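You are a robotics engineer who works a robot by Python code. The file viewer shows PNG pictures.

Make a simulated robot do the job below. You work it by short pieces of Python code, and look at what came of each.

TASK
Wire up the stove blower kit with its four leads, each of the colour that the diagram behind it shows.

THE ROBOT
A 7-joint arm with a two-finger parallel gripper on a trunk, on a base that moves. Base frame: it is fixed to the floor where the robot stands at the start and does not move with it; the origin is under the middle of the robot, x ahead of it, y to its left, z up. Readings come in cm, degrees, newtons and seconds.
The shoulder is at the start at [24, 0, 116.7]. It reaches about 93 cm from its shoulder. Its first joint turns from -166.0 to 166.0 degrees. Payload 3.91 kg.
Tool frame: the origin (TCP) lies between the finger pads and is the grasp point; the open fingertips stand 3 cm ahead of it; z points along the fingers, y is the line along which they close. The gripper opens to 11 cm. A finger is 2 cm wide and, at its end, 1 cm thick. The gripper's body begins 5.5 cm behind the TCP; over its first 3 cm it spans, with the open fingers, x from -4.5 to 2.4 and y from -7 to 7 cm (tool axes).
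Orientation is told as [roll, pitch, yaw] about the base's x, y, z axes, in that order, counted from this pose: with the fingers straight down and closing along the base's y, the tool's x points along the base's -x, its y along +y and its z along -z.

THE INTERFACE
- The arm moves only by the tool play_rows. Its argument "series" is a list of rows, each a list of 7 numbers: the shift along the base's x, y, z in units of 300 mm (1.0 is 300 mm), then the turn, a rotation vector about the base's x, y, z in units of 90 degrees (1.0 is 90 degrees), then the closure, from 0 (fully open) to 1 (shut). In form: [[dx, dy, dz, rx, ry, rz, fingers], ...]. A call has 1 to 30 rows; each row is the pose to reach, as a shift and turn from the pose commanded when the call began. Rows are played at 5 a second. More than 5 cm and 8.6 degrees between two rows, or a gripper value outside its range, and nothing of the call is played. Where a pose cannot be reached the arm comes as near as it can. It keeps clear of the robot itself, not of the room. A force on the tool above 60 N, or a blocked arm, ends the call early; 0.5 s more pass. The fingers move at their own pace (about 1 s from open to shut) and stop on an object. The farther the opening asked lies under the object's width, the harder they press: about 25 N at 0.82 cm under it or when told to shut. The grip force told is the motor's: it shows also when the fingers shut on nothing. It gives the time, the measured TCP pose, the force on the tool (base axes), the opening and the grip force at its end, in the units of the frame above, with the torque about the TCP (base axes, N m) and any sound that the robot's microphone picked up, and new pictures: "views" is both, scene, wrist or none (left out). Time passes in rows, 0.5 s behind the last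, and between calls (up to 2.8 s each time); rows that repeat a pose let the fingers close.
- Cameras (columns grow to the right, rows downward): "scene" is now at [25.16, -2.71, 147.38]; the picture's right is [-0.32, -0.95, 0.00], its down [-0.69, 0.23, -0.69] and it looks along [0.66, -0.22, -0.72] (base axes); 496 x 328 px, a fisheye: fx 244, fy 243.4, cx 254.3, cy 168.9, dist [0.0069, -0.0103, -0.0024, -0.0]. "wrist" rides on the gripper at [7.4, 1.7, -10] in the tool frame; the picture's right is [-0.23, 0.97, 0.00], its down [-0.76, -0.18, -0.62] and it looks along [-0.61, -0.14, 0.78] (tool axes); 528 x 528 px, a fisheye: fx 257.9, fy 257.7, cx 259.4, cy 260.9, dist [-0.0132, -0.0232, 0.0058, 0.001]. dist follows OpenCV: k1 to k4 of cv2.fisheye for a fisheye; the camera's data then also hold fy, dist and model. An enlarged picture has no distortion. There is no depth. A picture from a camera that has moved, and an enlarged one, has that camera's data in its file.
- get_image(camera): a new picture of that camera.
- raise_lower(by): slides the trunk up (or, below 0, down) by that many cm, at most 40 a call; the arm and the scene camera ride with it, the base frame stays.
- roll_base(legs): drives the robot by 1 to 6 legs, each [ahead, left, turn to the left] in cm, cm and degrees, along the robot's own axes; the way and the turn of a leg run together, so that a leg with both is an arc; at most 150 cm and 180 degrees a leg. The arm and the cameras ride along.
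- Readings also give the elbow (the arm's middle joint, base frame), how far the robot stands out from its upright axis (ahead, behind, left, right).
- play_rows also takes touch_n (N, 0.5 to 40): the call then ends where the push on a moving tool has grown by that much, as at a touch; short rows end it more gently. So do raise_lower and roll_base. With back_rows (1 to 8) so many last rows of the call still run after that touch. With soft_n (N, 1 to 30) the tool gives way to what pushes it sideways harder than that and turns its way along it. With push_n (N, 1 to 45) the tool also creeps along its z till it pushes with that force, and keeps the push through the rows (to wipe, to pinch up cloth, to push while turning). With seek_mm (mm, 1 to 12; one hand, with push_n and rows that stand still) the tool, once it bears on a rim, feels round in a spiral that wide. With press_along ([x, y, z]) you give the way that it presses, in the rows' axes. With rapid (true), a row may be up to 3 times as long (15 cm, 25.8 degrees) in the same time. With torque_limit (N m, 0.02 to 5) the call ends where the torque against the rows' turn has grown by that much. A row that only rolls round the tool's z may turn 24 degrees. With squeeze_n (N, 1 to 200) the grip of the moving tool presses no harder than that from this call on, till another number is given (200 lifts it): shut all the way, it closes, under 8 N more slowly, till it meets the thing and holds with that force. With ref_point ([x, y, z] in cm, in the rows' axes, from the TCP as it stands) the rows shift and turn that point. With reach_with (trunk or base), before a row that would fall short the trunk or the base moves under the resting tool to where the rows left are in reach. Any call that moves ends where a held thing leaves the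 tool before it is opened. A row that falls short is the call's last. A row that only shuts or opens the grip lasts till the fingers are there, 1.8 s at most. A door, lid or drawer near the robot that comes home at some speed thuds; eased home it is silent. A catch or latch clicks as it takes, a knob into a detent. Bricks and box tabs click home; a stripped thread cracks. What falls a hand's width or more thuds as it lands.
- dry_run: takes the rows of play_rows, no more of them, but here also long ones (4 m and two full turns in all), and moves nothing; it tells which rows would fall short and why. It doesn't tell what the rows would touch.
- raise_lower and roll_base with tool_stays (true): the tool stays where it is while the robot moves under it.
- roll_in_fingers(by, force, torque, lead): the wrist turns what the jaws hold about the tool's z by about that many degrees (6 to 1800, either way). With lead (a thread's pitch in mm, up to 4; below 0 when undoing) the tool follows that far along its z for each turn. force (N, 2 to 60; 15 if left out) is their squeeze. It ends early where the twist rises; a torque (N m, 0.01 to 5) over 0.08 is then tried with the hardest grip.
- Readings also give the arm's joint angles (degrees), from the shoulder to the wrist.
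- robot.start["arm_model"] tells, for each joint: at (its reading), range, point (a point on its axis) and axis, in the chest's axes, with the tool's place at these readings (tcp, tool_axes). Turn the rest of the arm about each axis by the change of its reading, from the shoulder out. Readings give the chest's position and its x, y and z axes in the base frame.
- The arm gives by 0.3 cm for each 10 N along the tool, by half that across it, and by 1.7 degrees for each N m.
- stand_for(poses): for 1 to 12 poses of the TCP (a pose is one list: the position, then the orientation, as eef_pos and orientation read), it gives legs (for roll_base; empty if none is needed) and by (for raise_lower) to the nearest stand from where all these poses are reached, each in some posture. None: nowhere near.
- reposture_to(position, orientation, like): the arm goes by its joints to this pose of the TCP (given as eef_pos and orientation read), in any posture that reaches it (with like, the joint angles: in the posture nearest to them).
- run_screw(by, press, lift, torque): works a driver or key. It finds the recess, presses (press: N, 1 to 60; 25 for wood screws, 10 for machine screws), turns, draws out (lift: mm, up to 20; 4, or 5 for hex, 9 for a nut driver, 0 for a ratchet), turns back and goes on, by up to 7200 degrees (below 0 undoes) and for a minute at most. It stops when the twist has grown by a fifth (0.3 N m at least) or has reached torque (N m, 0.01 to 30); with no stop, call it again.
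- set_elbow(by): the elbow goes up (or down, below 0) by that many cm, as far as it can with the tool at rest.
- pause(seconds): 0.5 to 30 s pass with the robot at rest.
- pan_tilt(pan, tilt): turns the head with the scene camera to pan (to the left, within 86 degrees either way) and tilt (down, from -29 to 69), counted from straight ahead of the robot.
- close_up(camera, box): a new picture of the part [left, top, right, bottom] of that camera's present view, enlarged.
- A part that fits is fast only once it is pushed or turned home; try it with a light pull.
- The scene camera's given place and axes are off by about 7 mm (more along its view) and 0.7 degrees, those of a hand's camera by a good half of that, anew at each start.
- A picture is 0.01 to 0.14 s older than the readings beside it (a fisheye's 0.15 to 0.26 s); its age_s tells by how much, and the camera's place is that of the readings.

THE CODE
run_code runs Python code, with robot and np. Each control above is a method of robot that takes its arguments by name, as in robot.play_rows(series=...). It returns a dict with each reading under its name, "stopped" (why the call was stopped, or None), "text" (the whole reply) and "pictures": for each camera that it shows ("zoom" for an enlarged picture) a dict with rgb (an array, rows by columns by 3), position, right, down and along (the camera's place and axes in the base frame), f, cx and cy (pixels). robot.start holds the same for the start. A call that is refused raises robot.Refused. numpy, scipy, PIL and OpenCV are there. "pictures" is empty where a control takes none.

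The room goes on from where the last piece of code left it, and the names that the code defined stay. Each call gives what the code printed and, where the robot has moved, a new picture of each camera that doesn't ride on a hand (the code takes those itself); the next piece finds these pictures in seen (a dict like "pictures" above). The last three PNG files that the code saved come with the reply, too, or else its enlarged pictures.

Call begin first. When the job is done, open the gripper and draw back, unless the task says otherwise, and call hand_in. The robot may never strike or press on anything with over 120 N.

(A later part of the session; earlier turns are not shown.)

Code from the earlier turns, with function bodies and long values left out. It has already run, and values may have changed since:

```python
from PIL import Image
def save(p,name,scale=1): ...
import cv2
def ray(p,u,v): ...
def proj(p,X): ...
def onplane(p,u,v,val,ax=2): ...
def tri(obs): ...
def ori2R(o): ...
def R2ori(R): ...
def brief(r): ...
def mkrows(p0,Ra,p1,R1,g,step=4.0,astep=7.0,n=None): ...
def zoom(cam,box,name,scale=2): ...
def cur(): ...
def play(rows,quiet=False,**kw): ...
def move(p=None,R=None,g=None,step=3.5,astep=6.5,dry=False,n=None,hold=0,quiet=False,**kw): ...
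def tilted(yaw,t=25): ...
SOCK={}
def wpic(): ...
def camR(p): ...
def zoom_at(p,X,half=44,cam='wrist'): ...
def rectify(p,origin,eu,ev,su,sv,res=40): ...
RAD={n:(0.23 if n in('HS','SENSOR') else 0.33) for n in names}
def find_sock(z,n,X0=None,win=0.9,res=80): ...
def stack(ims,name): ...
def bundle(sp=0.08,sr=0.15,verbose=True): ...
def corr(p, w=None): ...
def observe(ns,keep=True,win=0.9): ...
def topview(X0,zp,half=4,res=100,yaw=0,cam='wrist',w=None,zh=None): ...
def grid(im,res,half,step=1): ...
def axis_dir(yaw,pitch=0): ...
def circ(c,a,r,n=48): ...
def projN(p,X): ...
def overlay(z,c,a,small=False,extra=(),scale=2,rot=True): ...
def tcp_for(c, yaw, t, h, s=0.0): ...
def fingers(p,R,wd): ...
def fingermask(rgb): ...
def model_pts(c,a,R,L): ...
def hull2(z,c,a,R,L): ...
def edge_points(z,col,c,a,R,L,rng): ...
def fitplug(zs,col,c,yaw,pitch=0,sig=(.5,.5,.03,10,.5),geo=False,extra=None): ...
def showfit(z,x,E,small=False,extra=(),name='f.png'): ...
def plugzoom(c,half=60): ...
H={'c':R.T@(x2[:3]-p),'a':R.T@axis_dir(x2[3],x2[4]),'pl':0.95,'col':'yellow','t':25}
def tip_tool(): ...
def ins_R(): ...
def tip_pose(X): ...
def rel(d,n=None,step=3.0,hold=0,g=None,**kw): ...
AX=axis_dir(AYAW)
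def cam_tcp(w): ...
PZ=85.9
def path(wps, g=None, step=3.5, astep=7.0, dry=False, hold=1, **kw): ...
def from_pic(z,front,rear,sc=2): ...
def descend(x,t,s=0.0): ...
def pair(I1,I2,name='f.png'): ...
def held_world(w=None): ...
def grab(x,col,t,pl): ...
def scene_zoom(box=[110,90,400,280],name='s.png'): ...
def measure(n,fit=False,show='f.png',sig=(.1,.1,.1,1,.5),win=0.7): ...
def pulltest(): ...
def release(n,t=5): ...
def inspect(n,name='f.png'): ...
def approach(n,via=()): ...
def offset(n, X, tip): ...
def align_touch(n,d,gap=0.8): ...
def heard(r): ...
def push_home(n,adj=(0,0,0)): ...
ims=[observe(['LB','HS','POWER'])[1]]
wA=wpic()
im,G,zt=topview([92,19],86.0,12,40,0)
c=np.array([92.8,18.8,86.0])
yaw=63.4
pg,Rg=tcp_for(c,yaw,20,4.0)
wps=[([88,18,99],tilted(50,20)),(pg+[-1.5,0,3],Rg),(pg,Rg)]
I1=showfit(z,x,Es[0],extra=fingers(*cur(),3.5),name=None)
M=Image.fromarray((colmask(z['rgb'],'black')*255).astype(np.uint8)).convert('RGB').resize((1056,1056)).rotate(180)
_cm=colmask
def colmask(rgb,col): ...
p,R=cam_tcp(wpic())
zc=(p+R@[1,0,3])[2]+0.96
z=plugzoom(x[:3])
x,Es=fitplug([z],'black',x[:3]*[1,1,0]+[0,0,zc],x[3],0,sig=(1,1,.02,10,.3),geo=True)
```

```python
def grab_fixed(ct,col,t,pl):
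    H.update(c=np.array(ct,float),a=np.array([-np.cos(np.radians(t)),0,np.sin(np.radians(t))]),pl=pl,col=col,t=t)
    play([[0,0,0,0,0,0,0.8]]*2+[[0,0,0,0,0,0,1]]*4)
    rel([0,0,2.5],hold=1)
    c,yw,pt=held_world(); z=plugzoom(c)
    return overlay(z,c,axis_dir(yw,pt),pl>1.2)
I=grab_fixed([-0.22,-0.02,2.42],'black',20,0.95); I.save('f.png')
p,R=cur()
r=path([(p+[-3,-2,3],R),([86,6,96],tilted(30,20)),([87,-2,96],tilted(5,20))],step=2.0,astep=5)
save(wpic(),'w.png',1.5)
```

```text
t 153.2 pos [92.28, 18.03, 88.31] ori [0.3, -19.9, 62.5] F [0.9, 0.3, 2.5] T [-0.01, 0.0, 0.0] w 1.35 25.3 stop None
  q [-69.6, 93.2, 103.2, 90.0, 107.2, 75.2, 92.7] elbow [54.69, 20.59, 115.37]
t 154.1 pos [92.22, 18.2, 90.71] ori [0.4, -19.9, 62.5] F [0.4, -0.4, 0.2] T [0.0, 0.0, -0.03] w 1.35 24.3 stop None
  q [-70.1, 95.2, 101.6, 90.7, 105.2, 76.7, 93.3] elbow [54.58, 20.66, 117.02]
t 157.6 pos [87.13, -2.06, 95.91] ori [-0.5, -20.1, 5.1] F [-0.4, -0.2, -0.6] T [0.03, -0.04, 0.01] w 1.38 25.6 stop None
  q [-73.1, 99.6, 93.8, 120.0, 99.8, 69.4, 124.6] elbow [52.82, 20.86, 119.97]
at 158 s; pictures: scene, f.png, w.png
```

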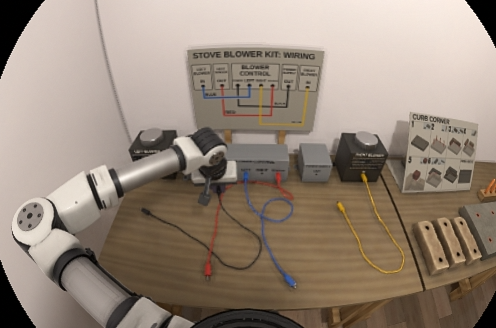

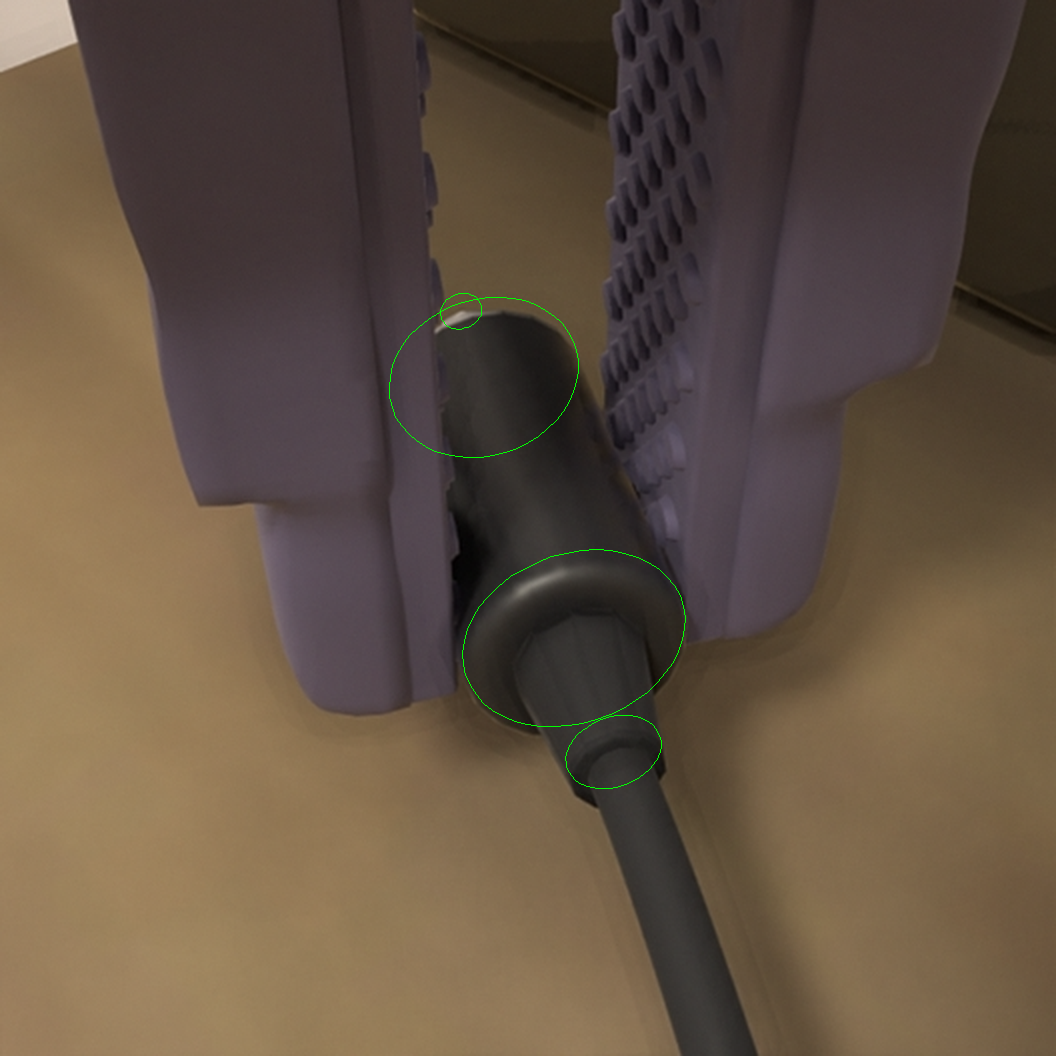

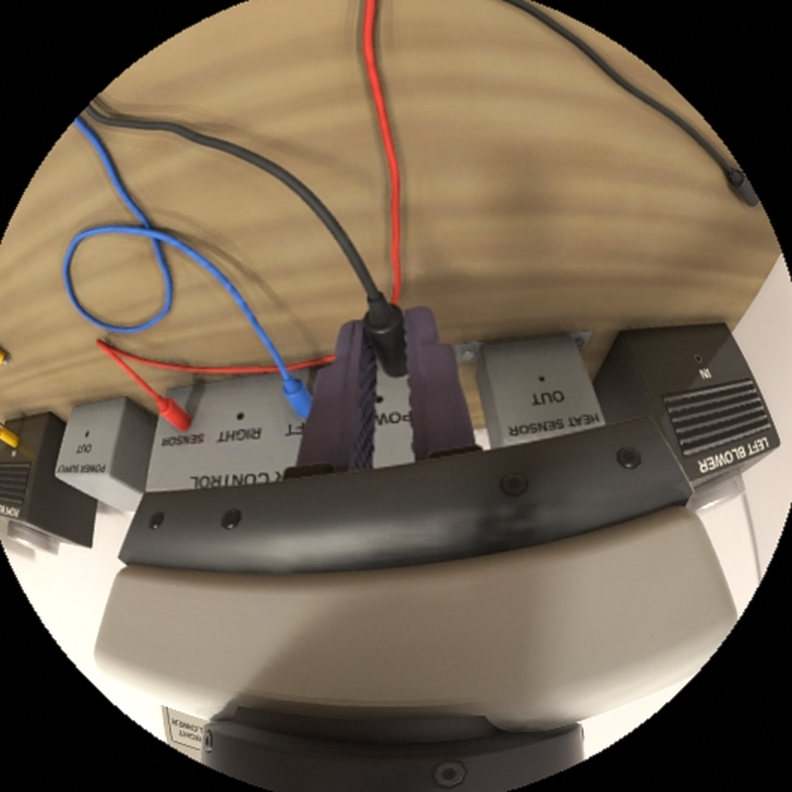

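```python
H['c']=np.array([-0.175,-0.02,2.54])
_measure=measure
def measure(n,fit=False,show='f.png',sig=(.1,.1,.1,1,.5),win=0.7):
    if H['col'] not in('black','yellow'): return _measure(n,fit,show,sig,win)
    w=wpic(); c,yw,pt=held_world(w); z=corr(zoom_at(corr(w),c+[1.5,0,0],half=60),w); p,R=cam_tcp(w)
    X,sc,r0,vis=find_sock(z,n,win=win); tip=p+R@tip_tool(); print(' socket',X,round(sc,2),'tip',tip,'diff',X-tip)
    I=overlay(z,c,axis_dir(yw,pt),False,[circ(X,axis_dir(0),RAD[n]+.1)])
    if show: I.save(show)
    return X,tip,sc,z,I
X,tip,sc,z,I=approach('POWER')
print(offset('POWER',X,tip))
```

```text
t 159.4 pos [95.22, -3.34, 91.74] ori [0.5, -19.9, -0.8] F [1.4, 0.4, -0.1] T [-0.01, 0.0, 0.01] w 1.38 25.3 stop None
  q [-61.0, 95.4, 98.9, 103.7, 101.5, 66.0, 134.1] elbow [59.2, 17.6, 116.85]
 socket [100.11  -4.17  89.08] 0.91 tip [98.73 -3.61 89.35] diff [ 1.38 -0.56 -0.26]
[ 1.35 -0.56 -0.25]
at 159 s; pictures: scene, w.png, f.png
```

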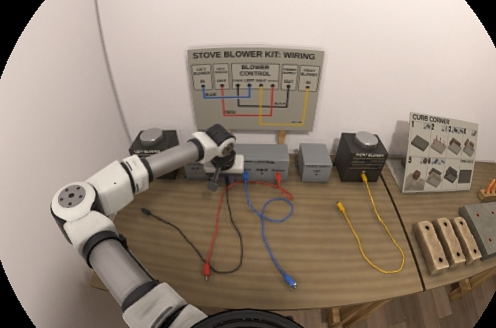

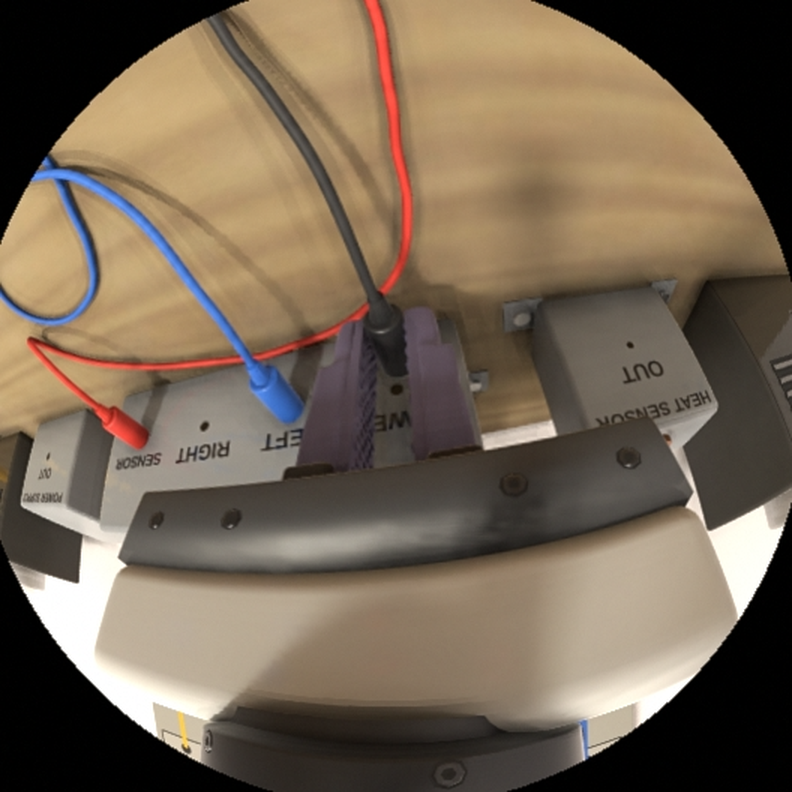

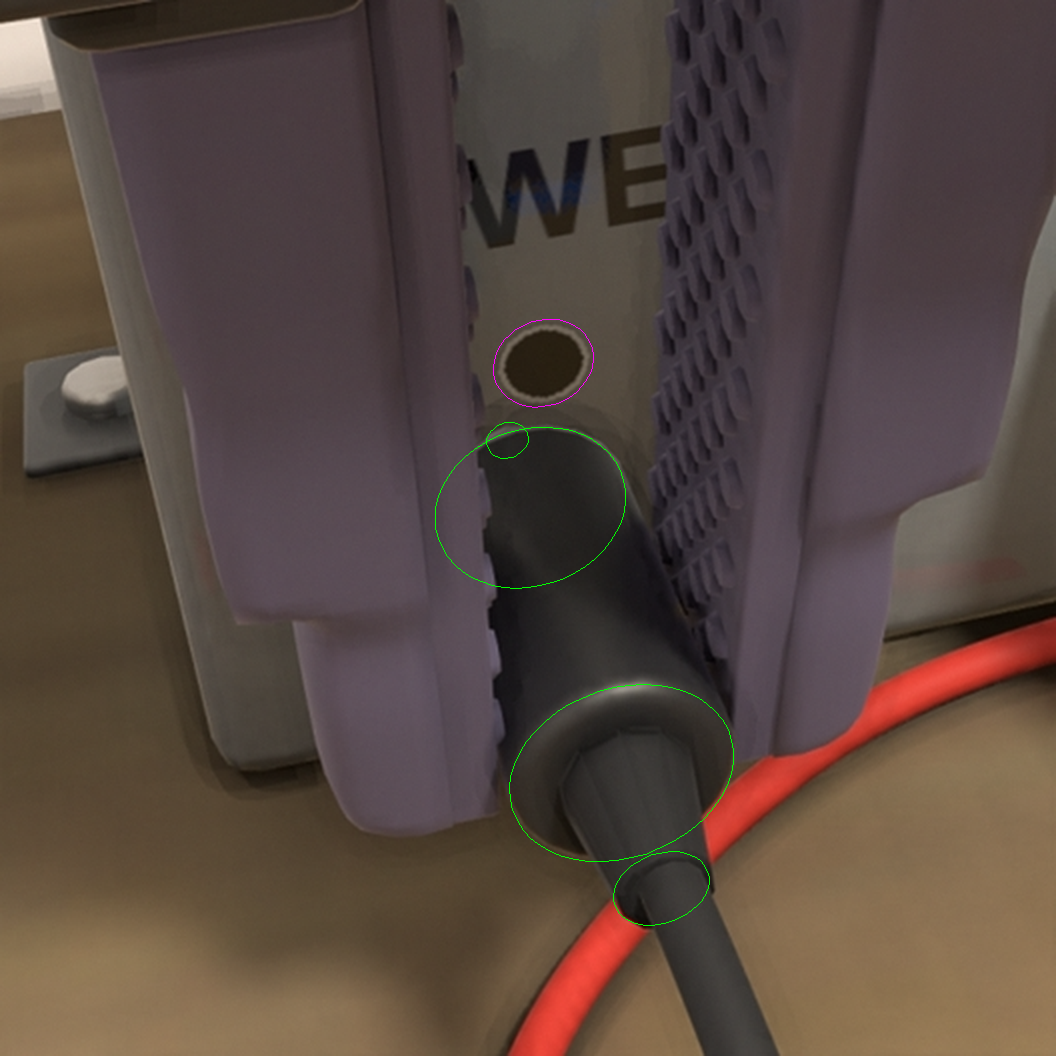

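```python
align_touch('POWER',[1.35,-0.55,-0.17])
```

```text
t 160.3 pos [95.74, -3.91, 91.4] ori [0.5, -19.9, -0.7] F [0.3, -0.5, -0.2] T [-0.02, 0.02, 0.04] w 1.38 24.8 stop None
  q [-59.7, 95.2, 99.1, 102.5, 101.6, 66.0, 134.0] elbow [60.12, 17.02, 116.67]
 socket [100.11  -4.07  89.08] 0.65 tip [99.35 -4.   89.2 ] diff [ 0.76 -0.07 -0.12]
 rest [ 0.73 -0.07 -0.1 ]
t 163.2 pos [96.6, -4.11, 91.32] ori [0.5, -19.8, -0.7] F [-0.6, 0.5, 0.9] T [0.02, -0.03, 0.01] w 1.38 24.9 stop stopped in row 9: the force on the tool changed by as much as was asked; the commanded pose now lies on the row's line, as far along as the tool got
  q [-58.7, 94.9, 99.2, 101.0, 101.5, 65.9, 134.4] elbow [60.76, 16.71, 116.23]
 went [ 0.64 -0.11 -0.21] [ 0.8   0.06 -0.18]
 mean [-0.72, 0.33, 0.33]
 tip [100.02  -4.19  88.96] socket [100.11  -4.04  89.14]
at 164 s; pictures: scene, f.png
```

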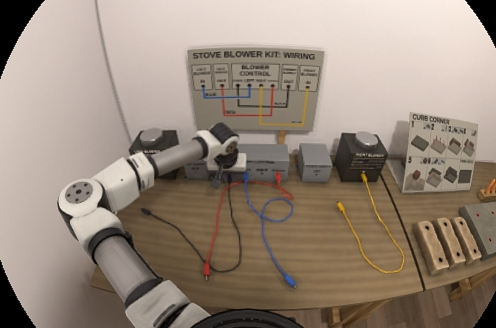

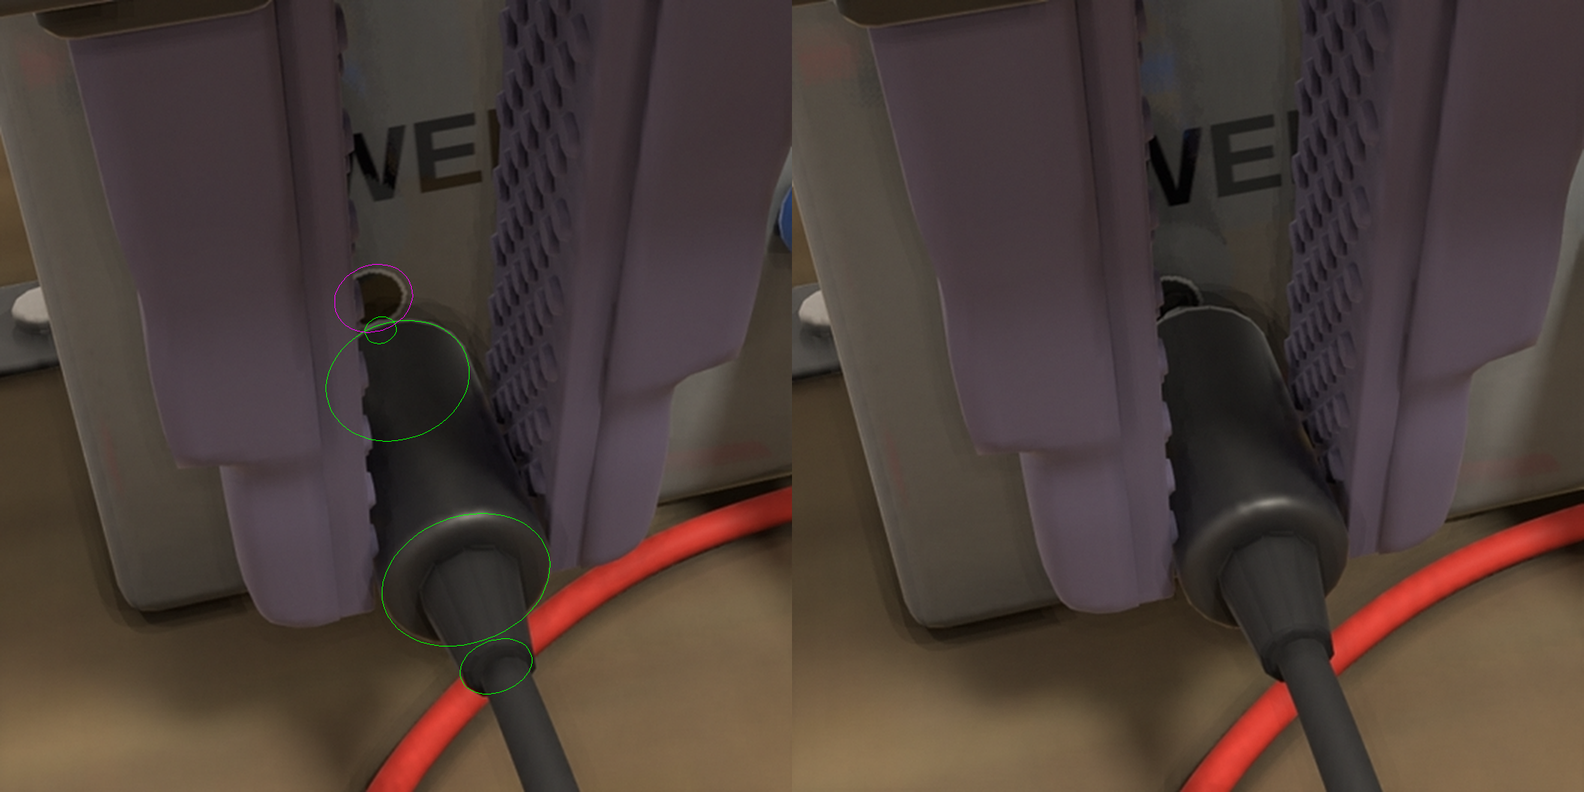

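```python
def retouch(n,adj):
    rel(-AX*0.3,quiet=True); rel(adj,hold=2,quiet=True)
    X,tip,sc,z,I1=measure(n,show=None,win=0.5)
    r=rel(AX*1.2,n=12,touch_n=3)
    r=rel([0,0,0],hold=3,quiet=True); print(' mean',r.get('mean force'))
    X,tip,sc,z,I2=measure(n,show=None,win=0.5); pair(I1,I2)
retouch('POWER',[0,0.08,0.18])
```

```text
socket [100.11  -4.08  89.08] 0.31 tip [99.82 -4.2  89.06] diff [0.29 0.12 0.03]
t 166.7 pos [96.57, -4.01, 91.6] ori [0.5, -19.9, -0.7] F [0.5, 0.6, -0.3] T [0.0, -0.02, 0.03] w 1.38 24.8 stop stopped in row 4: the force on the tool changed by as much as was asked; the commanded pose now lies on the row's line, as far along as the tool got
  q [-58.9, 95.1, 99.1, 101.1, 101.3, 65.9, 134.6] elbow [61.1, 16.68, 116.64]
 mean [0.24, 0.58, 0.19]
 socket [100.11  -4.06  89.13] 0.43 tip [100.05  -4.01  89.2 ] diff [ 0.06 -0.05 -0.07]
at 168 s; pictures: scene, f.png
```

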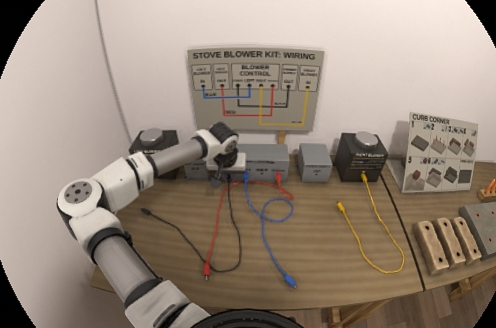

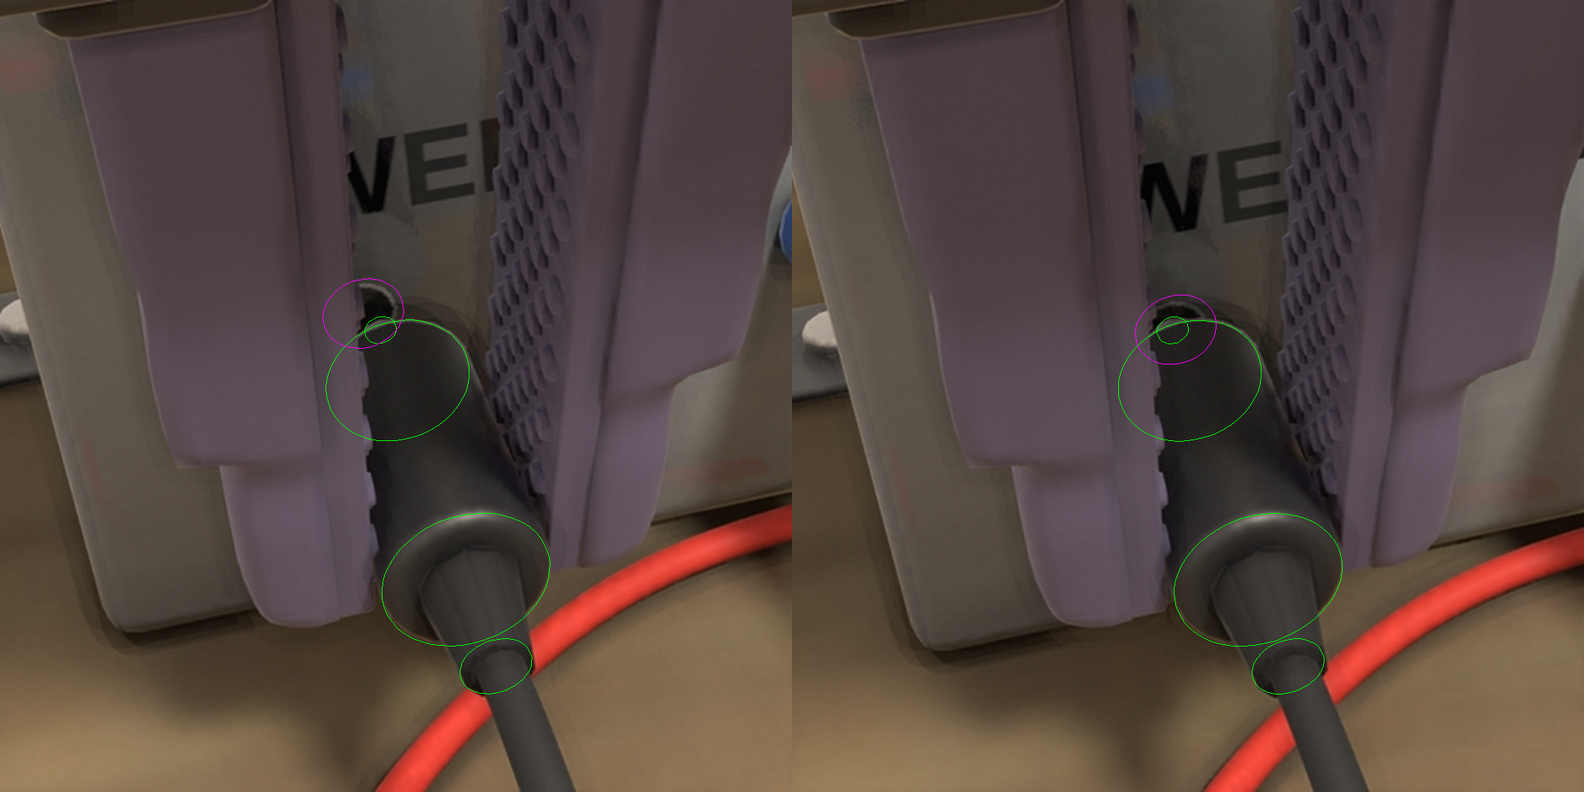

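```python
def finish(n,adj=(0,0,0),view=True):
    r,ff=push_home(n,adj)
    ok=bool(heard(r)) and ff[0]>SOCK[n][0]-0.35
    if ok:
        pulltest(); release(n)
        if view: move([95,SOCK[n][1]-.2,102],tilted(0,0),hold=1)
    inspect(n); save(wpic(),'w.png',1.5); return ok
print(finish('POWER'))
```

```text
mean [0.19, 0.95, 0.14]
t 172.4 pos [97.44, -4.12, 91.49] ori [0.6, -19.5, -0.7] F [-2.7, 1.7, 1.3] T [0.04, 0.07, 0.04] w 1.38 24.9 stop stopped in row 17: the force on the tool changed by as much as was asked; the commanded pose now lies on the row's line, as far along as the tool got
  q [-57.5, 95.0, 99.1, 98.6, 100.4, 66.2, 135.9] elbow [61.28, 16.21, 116.87]
['heard: snap'] [ 0.88 -0.11 -0.11]
 front face [100.08  -4.13  89.16] socket [100.11  -4.04  89.14]
  pull 0 [-2.6, 0.71, -0.05] []
  pull 1 [-0.02, 0.4, -0.3] []
  pull 2 [0.39, -0.38, 0.09] []
  pull 3 [3.07, -0.36, -0.09] []
t 178.1 pos [97.44, -4.1, 91.49] ori [0.4, -19.4, -0.6] F [-3.1, 0.9, 0.1] T [0.05, 0.09, 0.02] w 1.38 25.2 stop stopped in row 12: the force on the tool changed by as much as was asked; the commanded pose now lies on the row's line, as far along as the tool got
  q [-57.6, 94.9, 99.0, 98.6, 100.1, 66.0, 136.1] elbow [61.4, 16.41, 116.67]
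[]
t 181.5 pos [95.0, -4.34, 101.88] ori [0.1, 0.1, -0.3] F [-0.3, 0.2, 0.5] T [0.07, -0.01, 0.01] w 2.86 0.0 stop None
  q [-52.1, 103.3, 91.8, 87.0, 76.7, 89.0, 145.5] elbow [63.29, 13.17, 122.42]
True
at 182 s; pictures: scene, f.png, w.png
```

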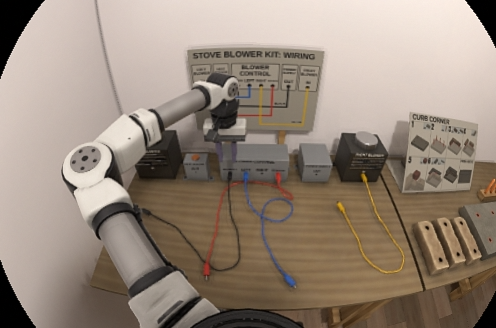

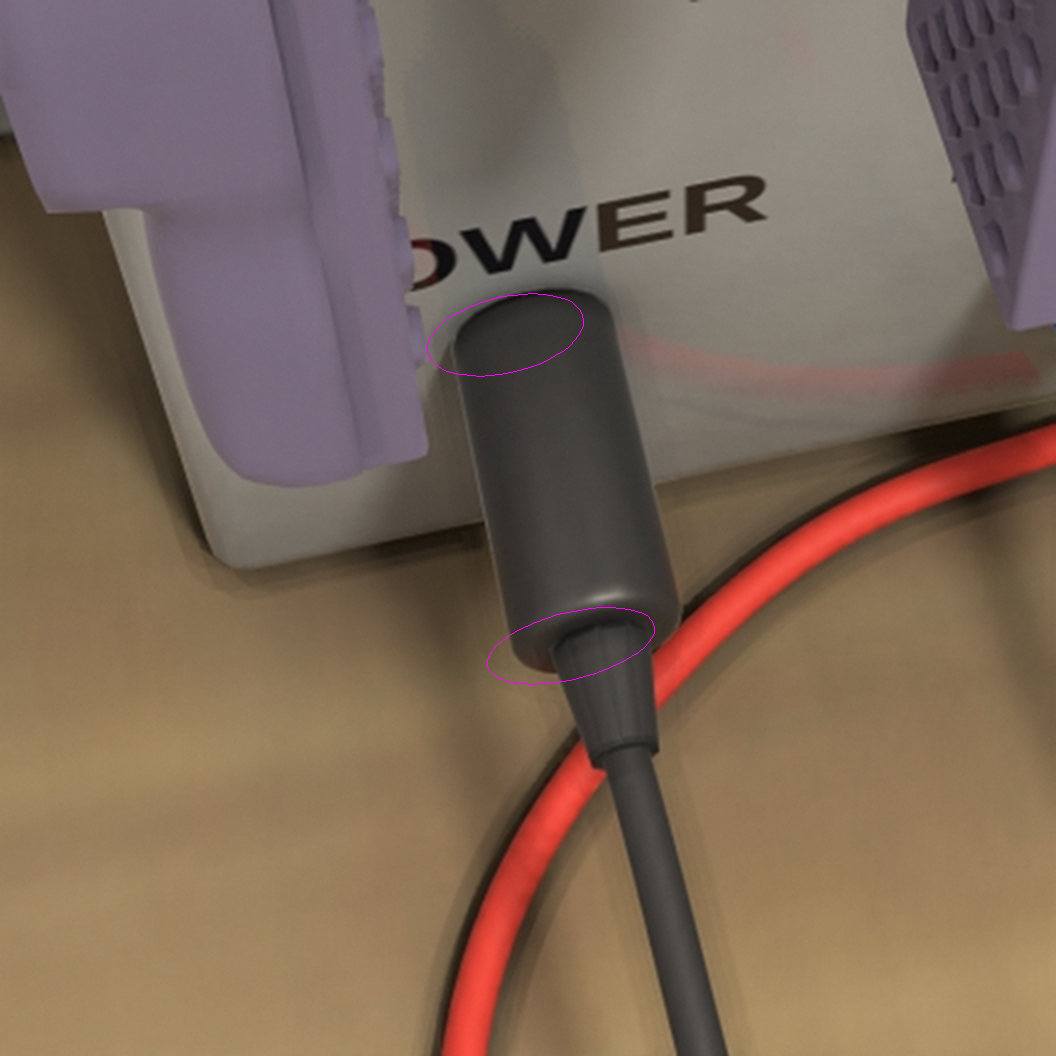

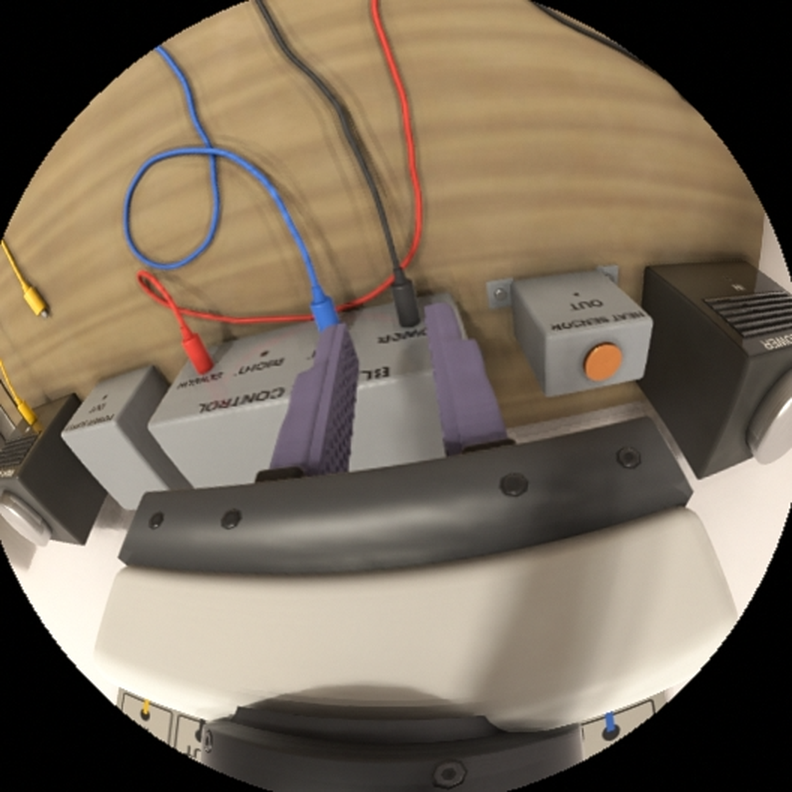

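```python
S=robot.get_image(camera='scene')['pictures']['scene']
zs=zoom_at(S,[68,0,86],half=41,cam='scene'); save(zs,'s.png',1.5)
c=onplane(S,206.5,269,PZ)+[-1,-0.2,0]; print(c); yaw=178
pg,Rg=tcp_for(c,yaw,15,7.0)
wps=[([84,-3,104],tilted(60,10)),([74,0,104],tilted(130,10)),(pg+[0,0,4],Rg),(pg,Rg)]
r=path(wps,g=0.68,hold=2)
im,G,zt=topview(c,86.0,6,70,180); Image.fromarray(grid(im,70,6,1)).save('t.png'); save(wpic(),'w.png',1.5)
```

```text
[66.75  0.2  85.9 ]
t 186.4 pos [72.25, 0.16, 102.54] ori [0.6, -11.5, 144.1] F [0.5, 0.9, -0.1] T [-0.02, 0.02, 0.0] w 3.58 0.1 stop None
  q [-81.3, 111.7, 86.2, 126.1, 68.1, 91.7, -8.0] elbow [47.72, 20.2, 127.41]
t 188.3 pos [67.47, 0.49, 95.24] ori [0.1, -15.0, 178.4] F [-0.4, -0.6, -0.3] T [-0.02, -0.03, -0.01] w 3.58 0.1 stop None
  q [-85.5, 105.7, 95.9, 131.7, 71.6, 86.4, -41.3] elbow [45.3, 22.32, 123.69]
at 188 s; pictures: scene, s.png, t.png, w.png
```

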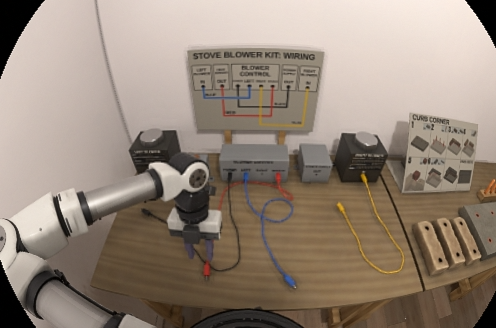

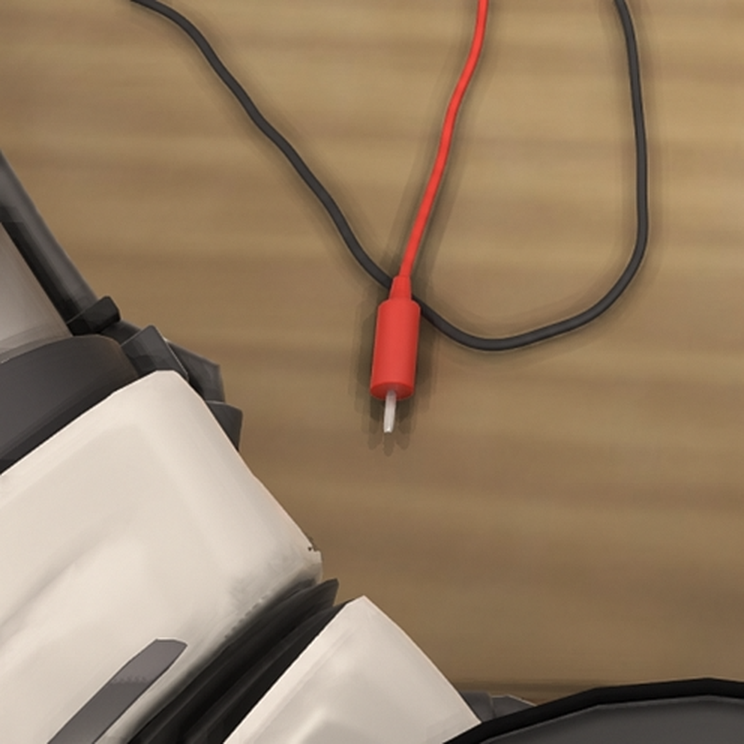

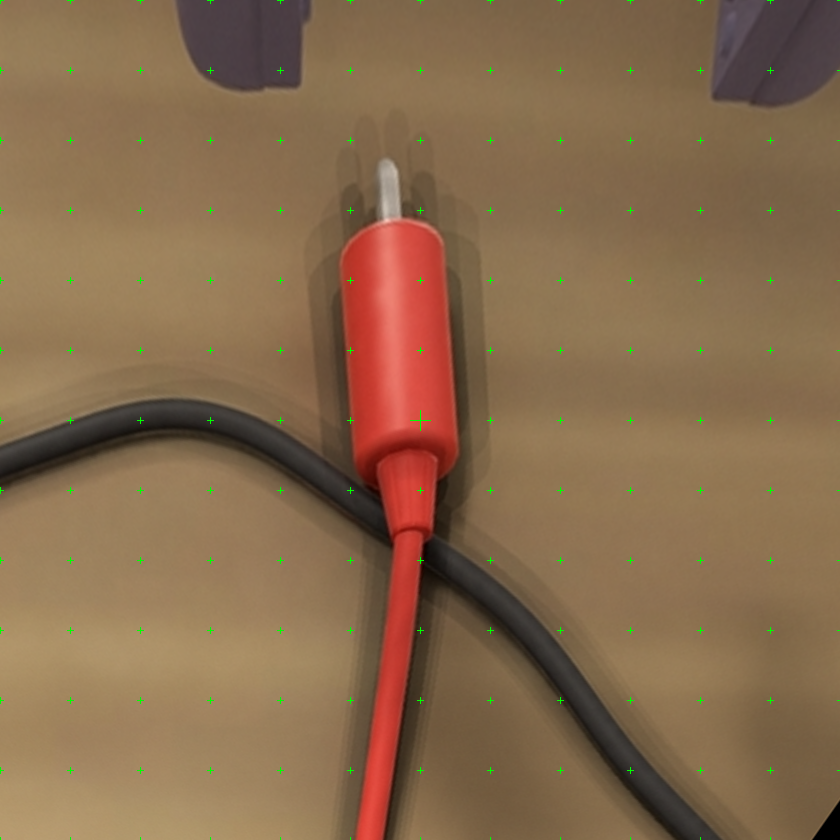

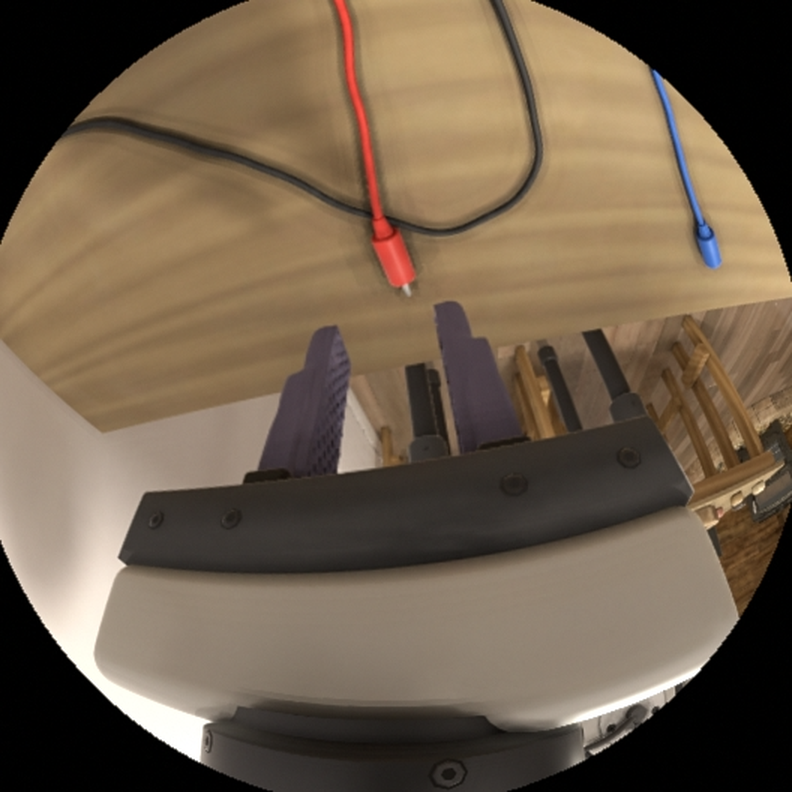

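```python
print(G[355,399],G[412,175],G[470,0])
cR=G[355,399].copy()
p1,R1=tcp_for([63.3,-3.1],180,15,1.5)
move(p1+[0,0,2],R1,g=0.99,hold=3); move(p1,R1,hold=1)
r=rel([0,0,-2.0],n=16,touch_n=2.5); p,R=cur(); print((p+R@[1,0,3]))
rel([0,0,0.12],hold=1,quiet=True)
r=rel([5.3,0,0],n=14,touch_n=5)
rel([-0.8,0,0],quiet=True); rel([0,0,4],quiet=True)
pg,Rg=tcp_for(cR,183,15,5.0); move(pg,Rg,g=0.7,hold=3)
im,G,zt=topview(cR,86.0,6,70,180); Image.fromarray(grid(im,70,6,1)).save('t.png'); save(wpic(),'w.png',1.5)
```

```text
[65.83 -0.09 86.  ] [66.64 -3.29 86.  ] [67.47 -5.79 86.  ]
t 189.4 pos [64.22, -3.29, 91.61] ori [-0.1, -14.9, 179.9] F [0.7, -0.3, 0.8] T [0.03, -0.02, 0.0] w 0.0 19.9 stop None
  q [-83.4, 104.0, 100.9, 139.1, 76.6, 81.6, -51.4] elbow [46.35, 22.31, 122.26]
t 190.1 pos [64.0, -3.13, 89.75] ori [-0.1, -15.0, 179.9] F [-0.8, -0.2, -0.3] T [-0.01, -0.01, 0.0] w 0.0 19.9 stop None
  q [-83.0, 102.7, 104.4, 138.8, 79.9, 80.2, -51.5] elbow [46.67, 22.5, 121.27]
t 193.2 pos [64.09, -3.15, 88.21] ori [-0.1, -14.9, 179.9] F [0.1, 0.9, 0.9] T [0.01, -0.02, 0.01] w 0.0 19.5 stop stopped in row 13: the force on the tool changed by as much as was asked; the commanded pose now lies on the row's line, as far along as the tool got
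  q [-82.4, 101.6, 107.0, 138.4, 82.4, 79.2, -51.8] elbow [47.31, 22.68, 120.55]
[64.28 -3.15 85.05]
t 196.9 pos [69.28, -3.23, 88.3] ori [-0.1, -15.0, 179.9] F [-0.8, 1.7, 0.2] T [0.01, 0.05, -0.02] w 0.0 19.8 stop None
  q [-76.0, 100.6, 106.0, 129.6, 79.8, 80.6, -49.4] elbow [50.85, 21.6, 120.12]
t 199.4 pos [66.58, -0.1, 93.18] ori [0.1, -15.4, -176.8] F [0.7, 0.3, -0.1] T [-0.02, 0.03, 0.01] w 3.3 0.1 stop None
  q [-85.4, 105.4, 99.3, 133.1, 73.1, 83.2, -46.6] elbow [45.4, 22.37, 123.17]
at 199 s; pictures: scene, t.png, w.png
```

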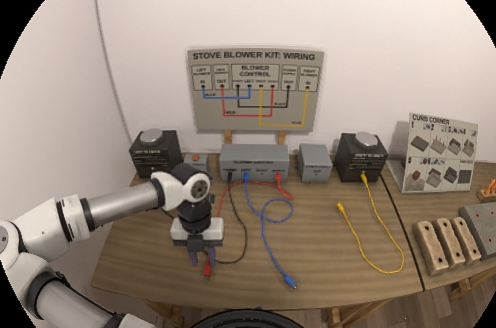

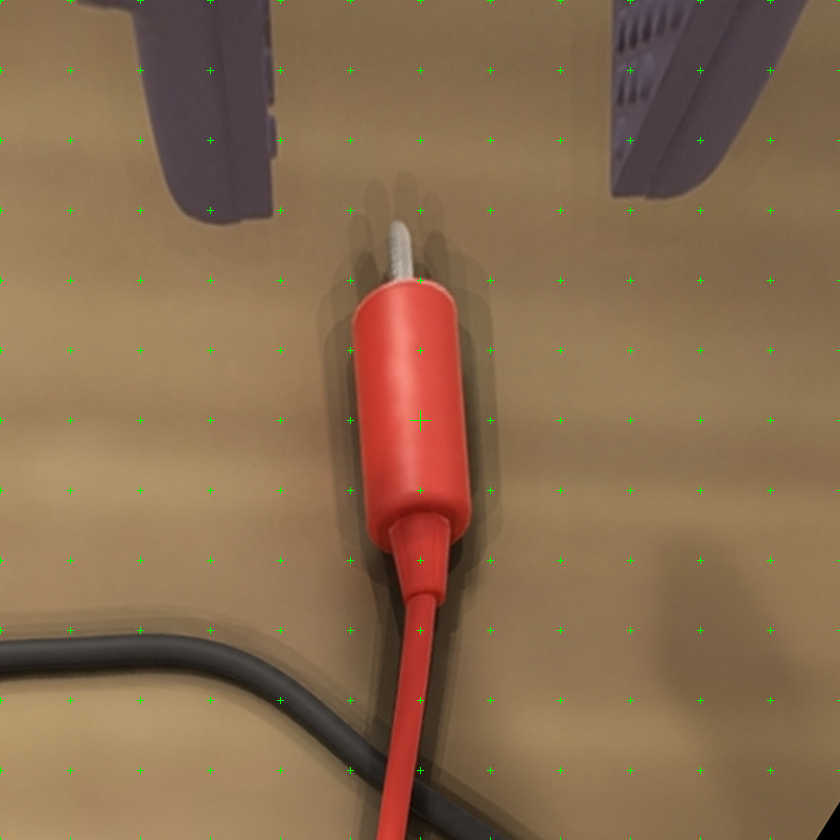

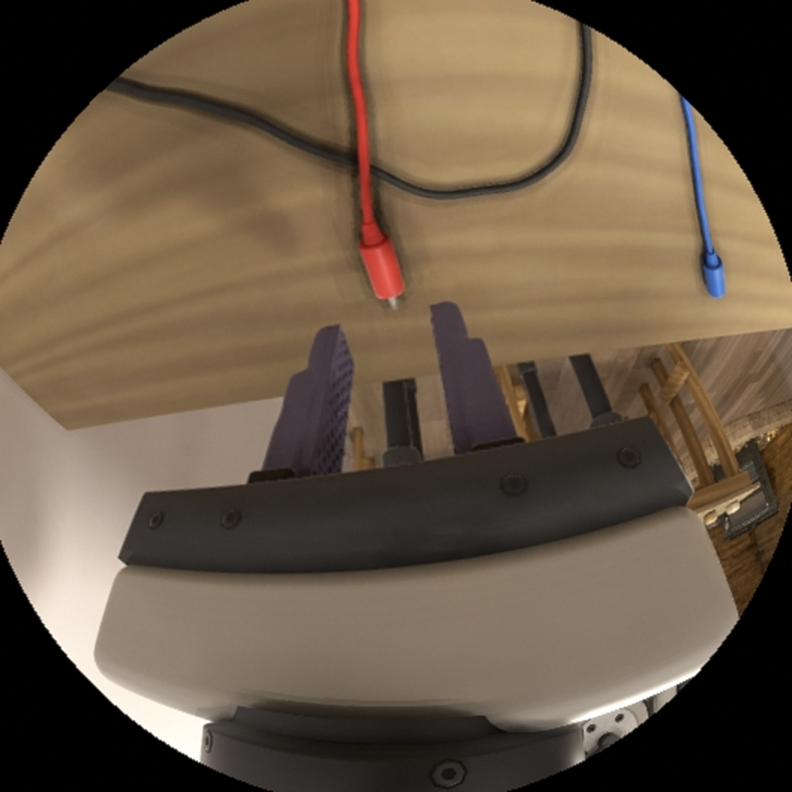

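```python
z=plugzoom(cR); x,Es=fitplug([z],'red',cR,183.5,0,sig=(1,1,.03,10,.3))
p,R=tcp_for(x[:3],x[3],15,1.8); move(p,R,hold=2)
z=plugzoom(x[:3]); x,Es=fitplug([z],'red',x[:3],x[3],0,sig=(1,1,.05,10,.3))
r=descend(x,15,s=-0.05); rel([0,0,0.08],hold=1,quiet=True)
I=grab(x,'red',15,1.4); I.save('f.png')
p,R=cur()
r=path([(p+[1,0,6],R),([70,3,98],tilted(135,15)),([75,6,98],tilted(90,15)),([81,8,98],tilted(45,15))],step=2.0,astep=5)
save(wpic(),'w.png',1.5)
```

```text
fit [ 65.97  -0.21  86.06 184.27   0.12   0.72   3.  ] sd [0.02 0.   0.03 0.24 0.29] n 118 rms px 0.72
t 200.3 pos [66.86, -0.19, 90.05] ori [0.0, -15.0, -175.9] F [0.2, -0.1, -0.8] T [-0.03, -0.01, 0.02] w 3.3 0.0 stop None
  q [-84.3, 102.8, 103.4, 132.5, 77.7, 81.3, -48.3] elbow [45.99, 22.92, 121.31]
fit [ 66.19  -0.16  86.05 184.12  -0.15   0.72   3.  ] sd [0.03 0.   0.03 0.16 0.28] n 116 rms px 0.32
t 203.3 pos [66.96, 0.0, 88.27] ori [-0.2, -14.9, -175.7] F [0.9, 0.3, 0.5] T [-0.03, -0.02, -0.01] w 3.3 0.0 stop stopped in row 9: the force on the tool changed by as much as was asked; the commanded pose now lies on the row's line, as far along as the tool got
  q [-83.4, 101.4, 106.2, 131.8, 80.3, 80.0, -48.4] elbow [46.68, 22.84, 120.18]
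 touch z 85.11375663136265
fit [ 66.04  -0.15  86.2  184.13  -0.02   0.72   3.  ] sd [0.03 0.   0.03 0.14 0.19] n 116 rms px 0.31
 before [-0.21 -0.    2.19] [-0.97 -0.    0.26]
t 206.0 pos [66.95, -0.08, 88.24] ori [0.0, -15.0, -175.9] F [0.7, -0.1, 0.5] T [0.0, -0.01, 0.03] w 1.35 25.2 stop None
  q [-83.5, 101.5, 106.1, 131.8, 80.2, 80.1, -48.4] elbow [46.68, 22.84, 120.18]
t 206.6 pos [67.04, -0.13, 90.71] ori [-0.1, -15.0, -175.9] F [0.3, 0.2, -1.0] T [0.0, 0.0, 0.0] w 1.35 25.2 stop None
  q [-84.3, 103.5, 102.4, 132.4, 76.5, 81.6, -48.0] elbow [46.15, 22.67, 121.76]
fit [  66.11   -0.36   88.66 -175.25   -0.42    0.72    3.  ] sd [0.05 0.01 0.05 0.35 0.47] n 47 rms px 0.73
 after [-0.18 -0.01  2.28] [-0.96  0.01  0.26]
t 211.5 pos [73.71, 5.35, 98.03] ori [0.2, -15.2, 99.1] F [0.0, 0.0, 0.5] T [0.05, -0.01, 0.02] w 1.35 25.3 stop None
  q [-83.6, 104.9, 90.9, 128.1, 87.6, 92.3, 36.7] elbow [46.52, 22.23, 123.53]
t 214.1 pos [80.92, 8.07, 97.99] ori [0.3, -15.0, 45.0] F [0.6, 0.4, -0.4] T [0.01, 0.0, 0.0] w 1.35 25.5 stop None
  q [-84.2, 101.7, 90.1, 120.8, 94.8, 82.2, 96.8] elbow [46.21, 22.38, 121.13]
at 214 s; pictures: scene, f.png, w.png
```

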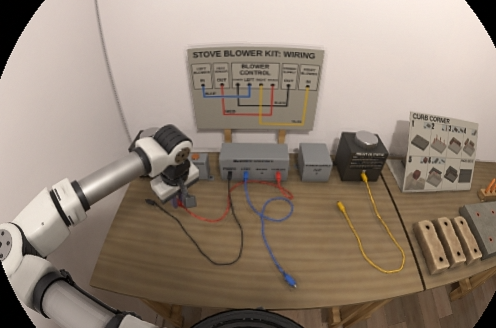

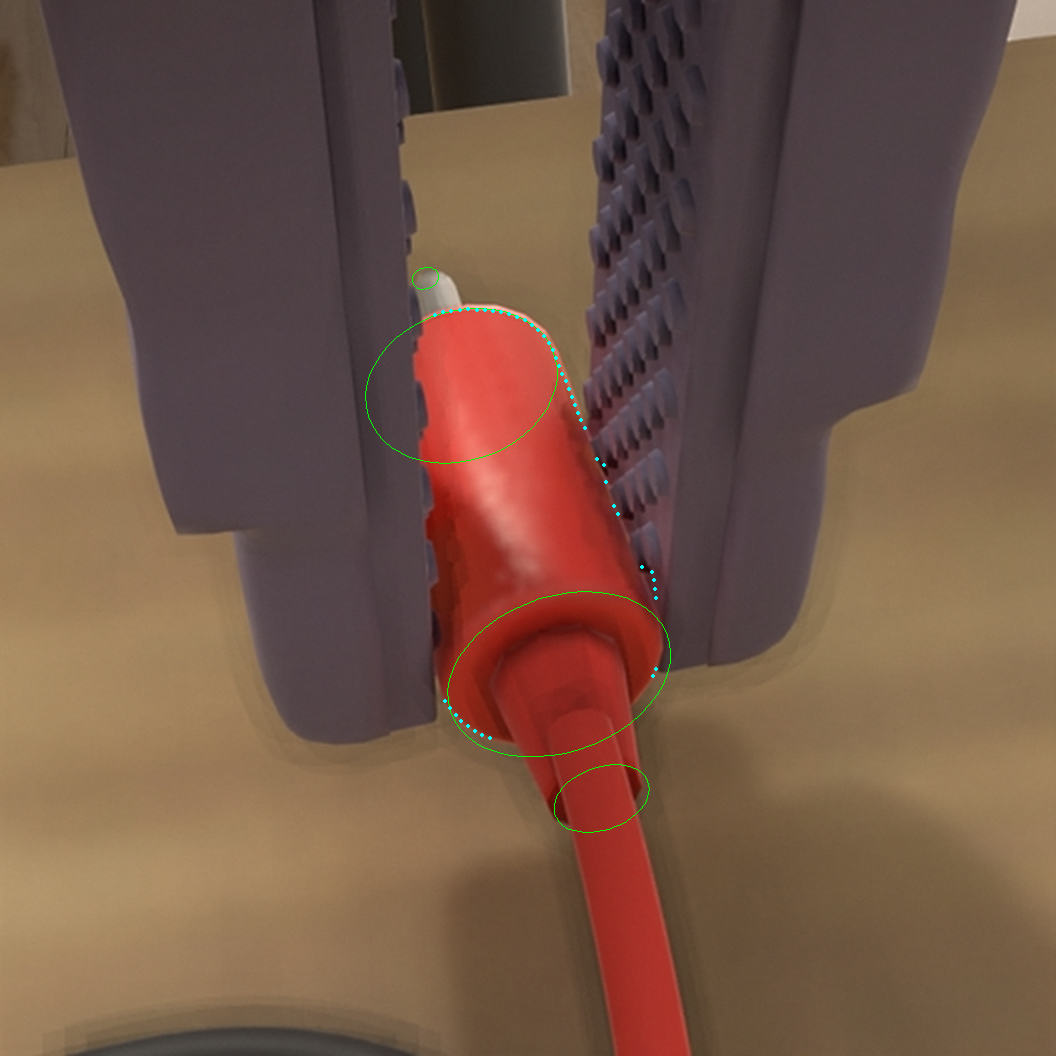

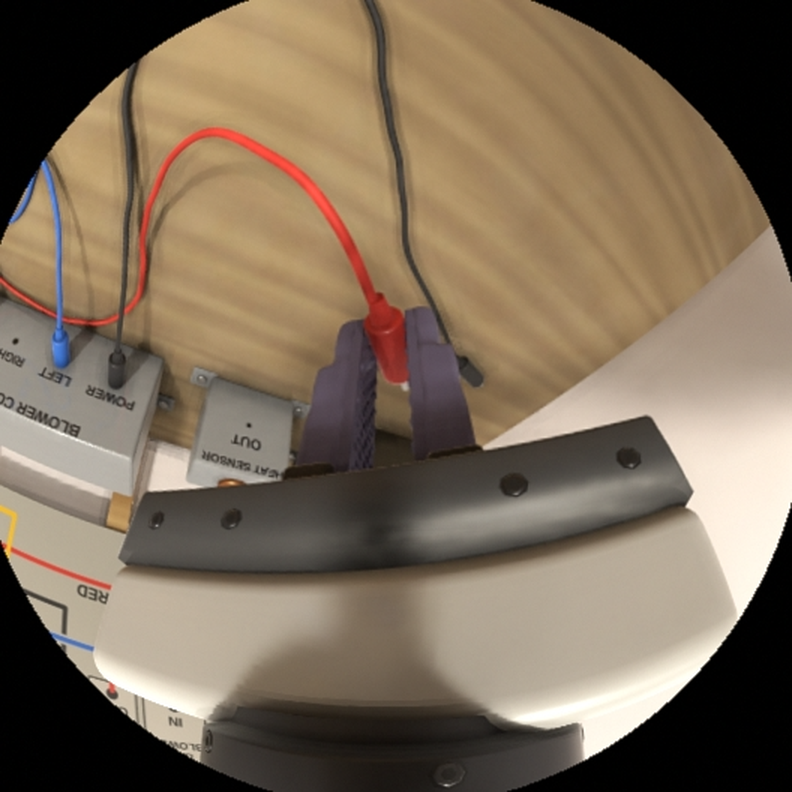

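```python
H['a']=np.array([-np.cos(np.radians(15)),0,np.sin(np.radians(15))]); H['c'][1]=-0.02
X,tip,sc,z,I=approach('HS',[([87,8,97],None)])
print(offset('HS',X,tip))
```

```text
t 217.8 pos [95.25, 8.48, 91.42] ori [-0.1, -15.0, -0.3] F [-0.8, 0.4, -0.4] T [-0.02, -0.01, -0.03] w 1.35 25.2 stop None
  q [-68.3, 91.7, 95.5, 92.6, 94.8, 70.8, 154.7] elbow [55.61, 19.82, 114.54]
fit [96.04  8.43 88.93  0.48 -0.29  0.72  3.  ] sd [0.04 0.01 0.04 0.28 0.45] n 48 rms px 0.4
 in tool [-0.22  0.    2.33] [-0.96  0.02  0.26] kept [-0.18 -0.02  2.28]
 socket [100.23   7.83  88.88] 0.97 tip [98.94  8.45 88.91] diff [ 1.29 -0.62 -0.03] diff(kept) [ 1.34 -0.56 -0.08]
[ 1.17 -0.62  0.05]
at 218 s; pictures: scene, w.png, f.png
```

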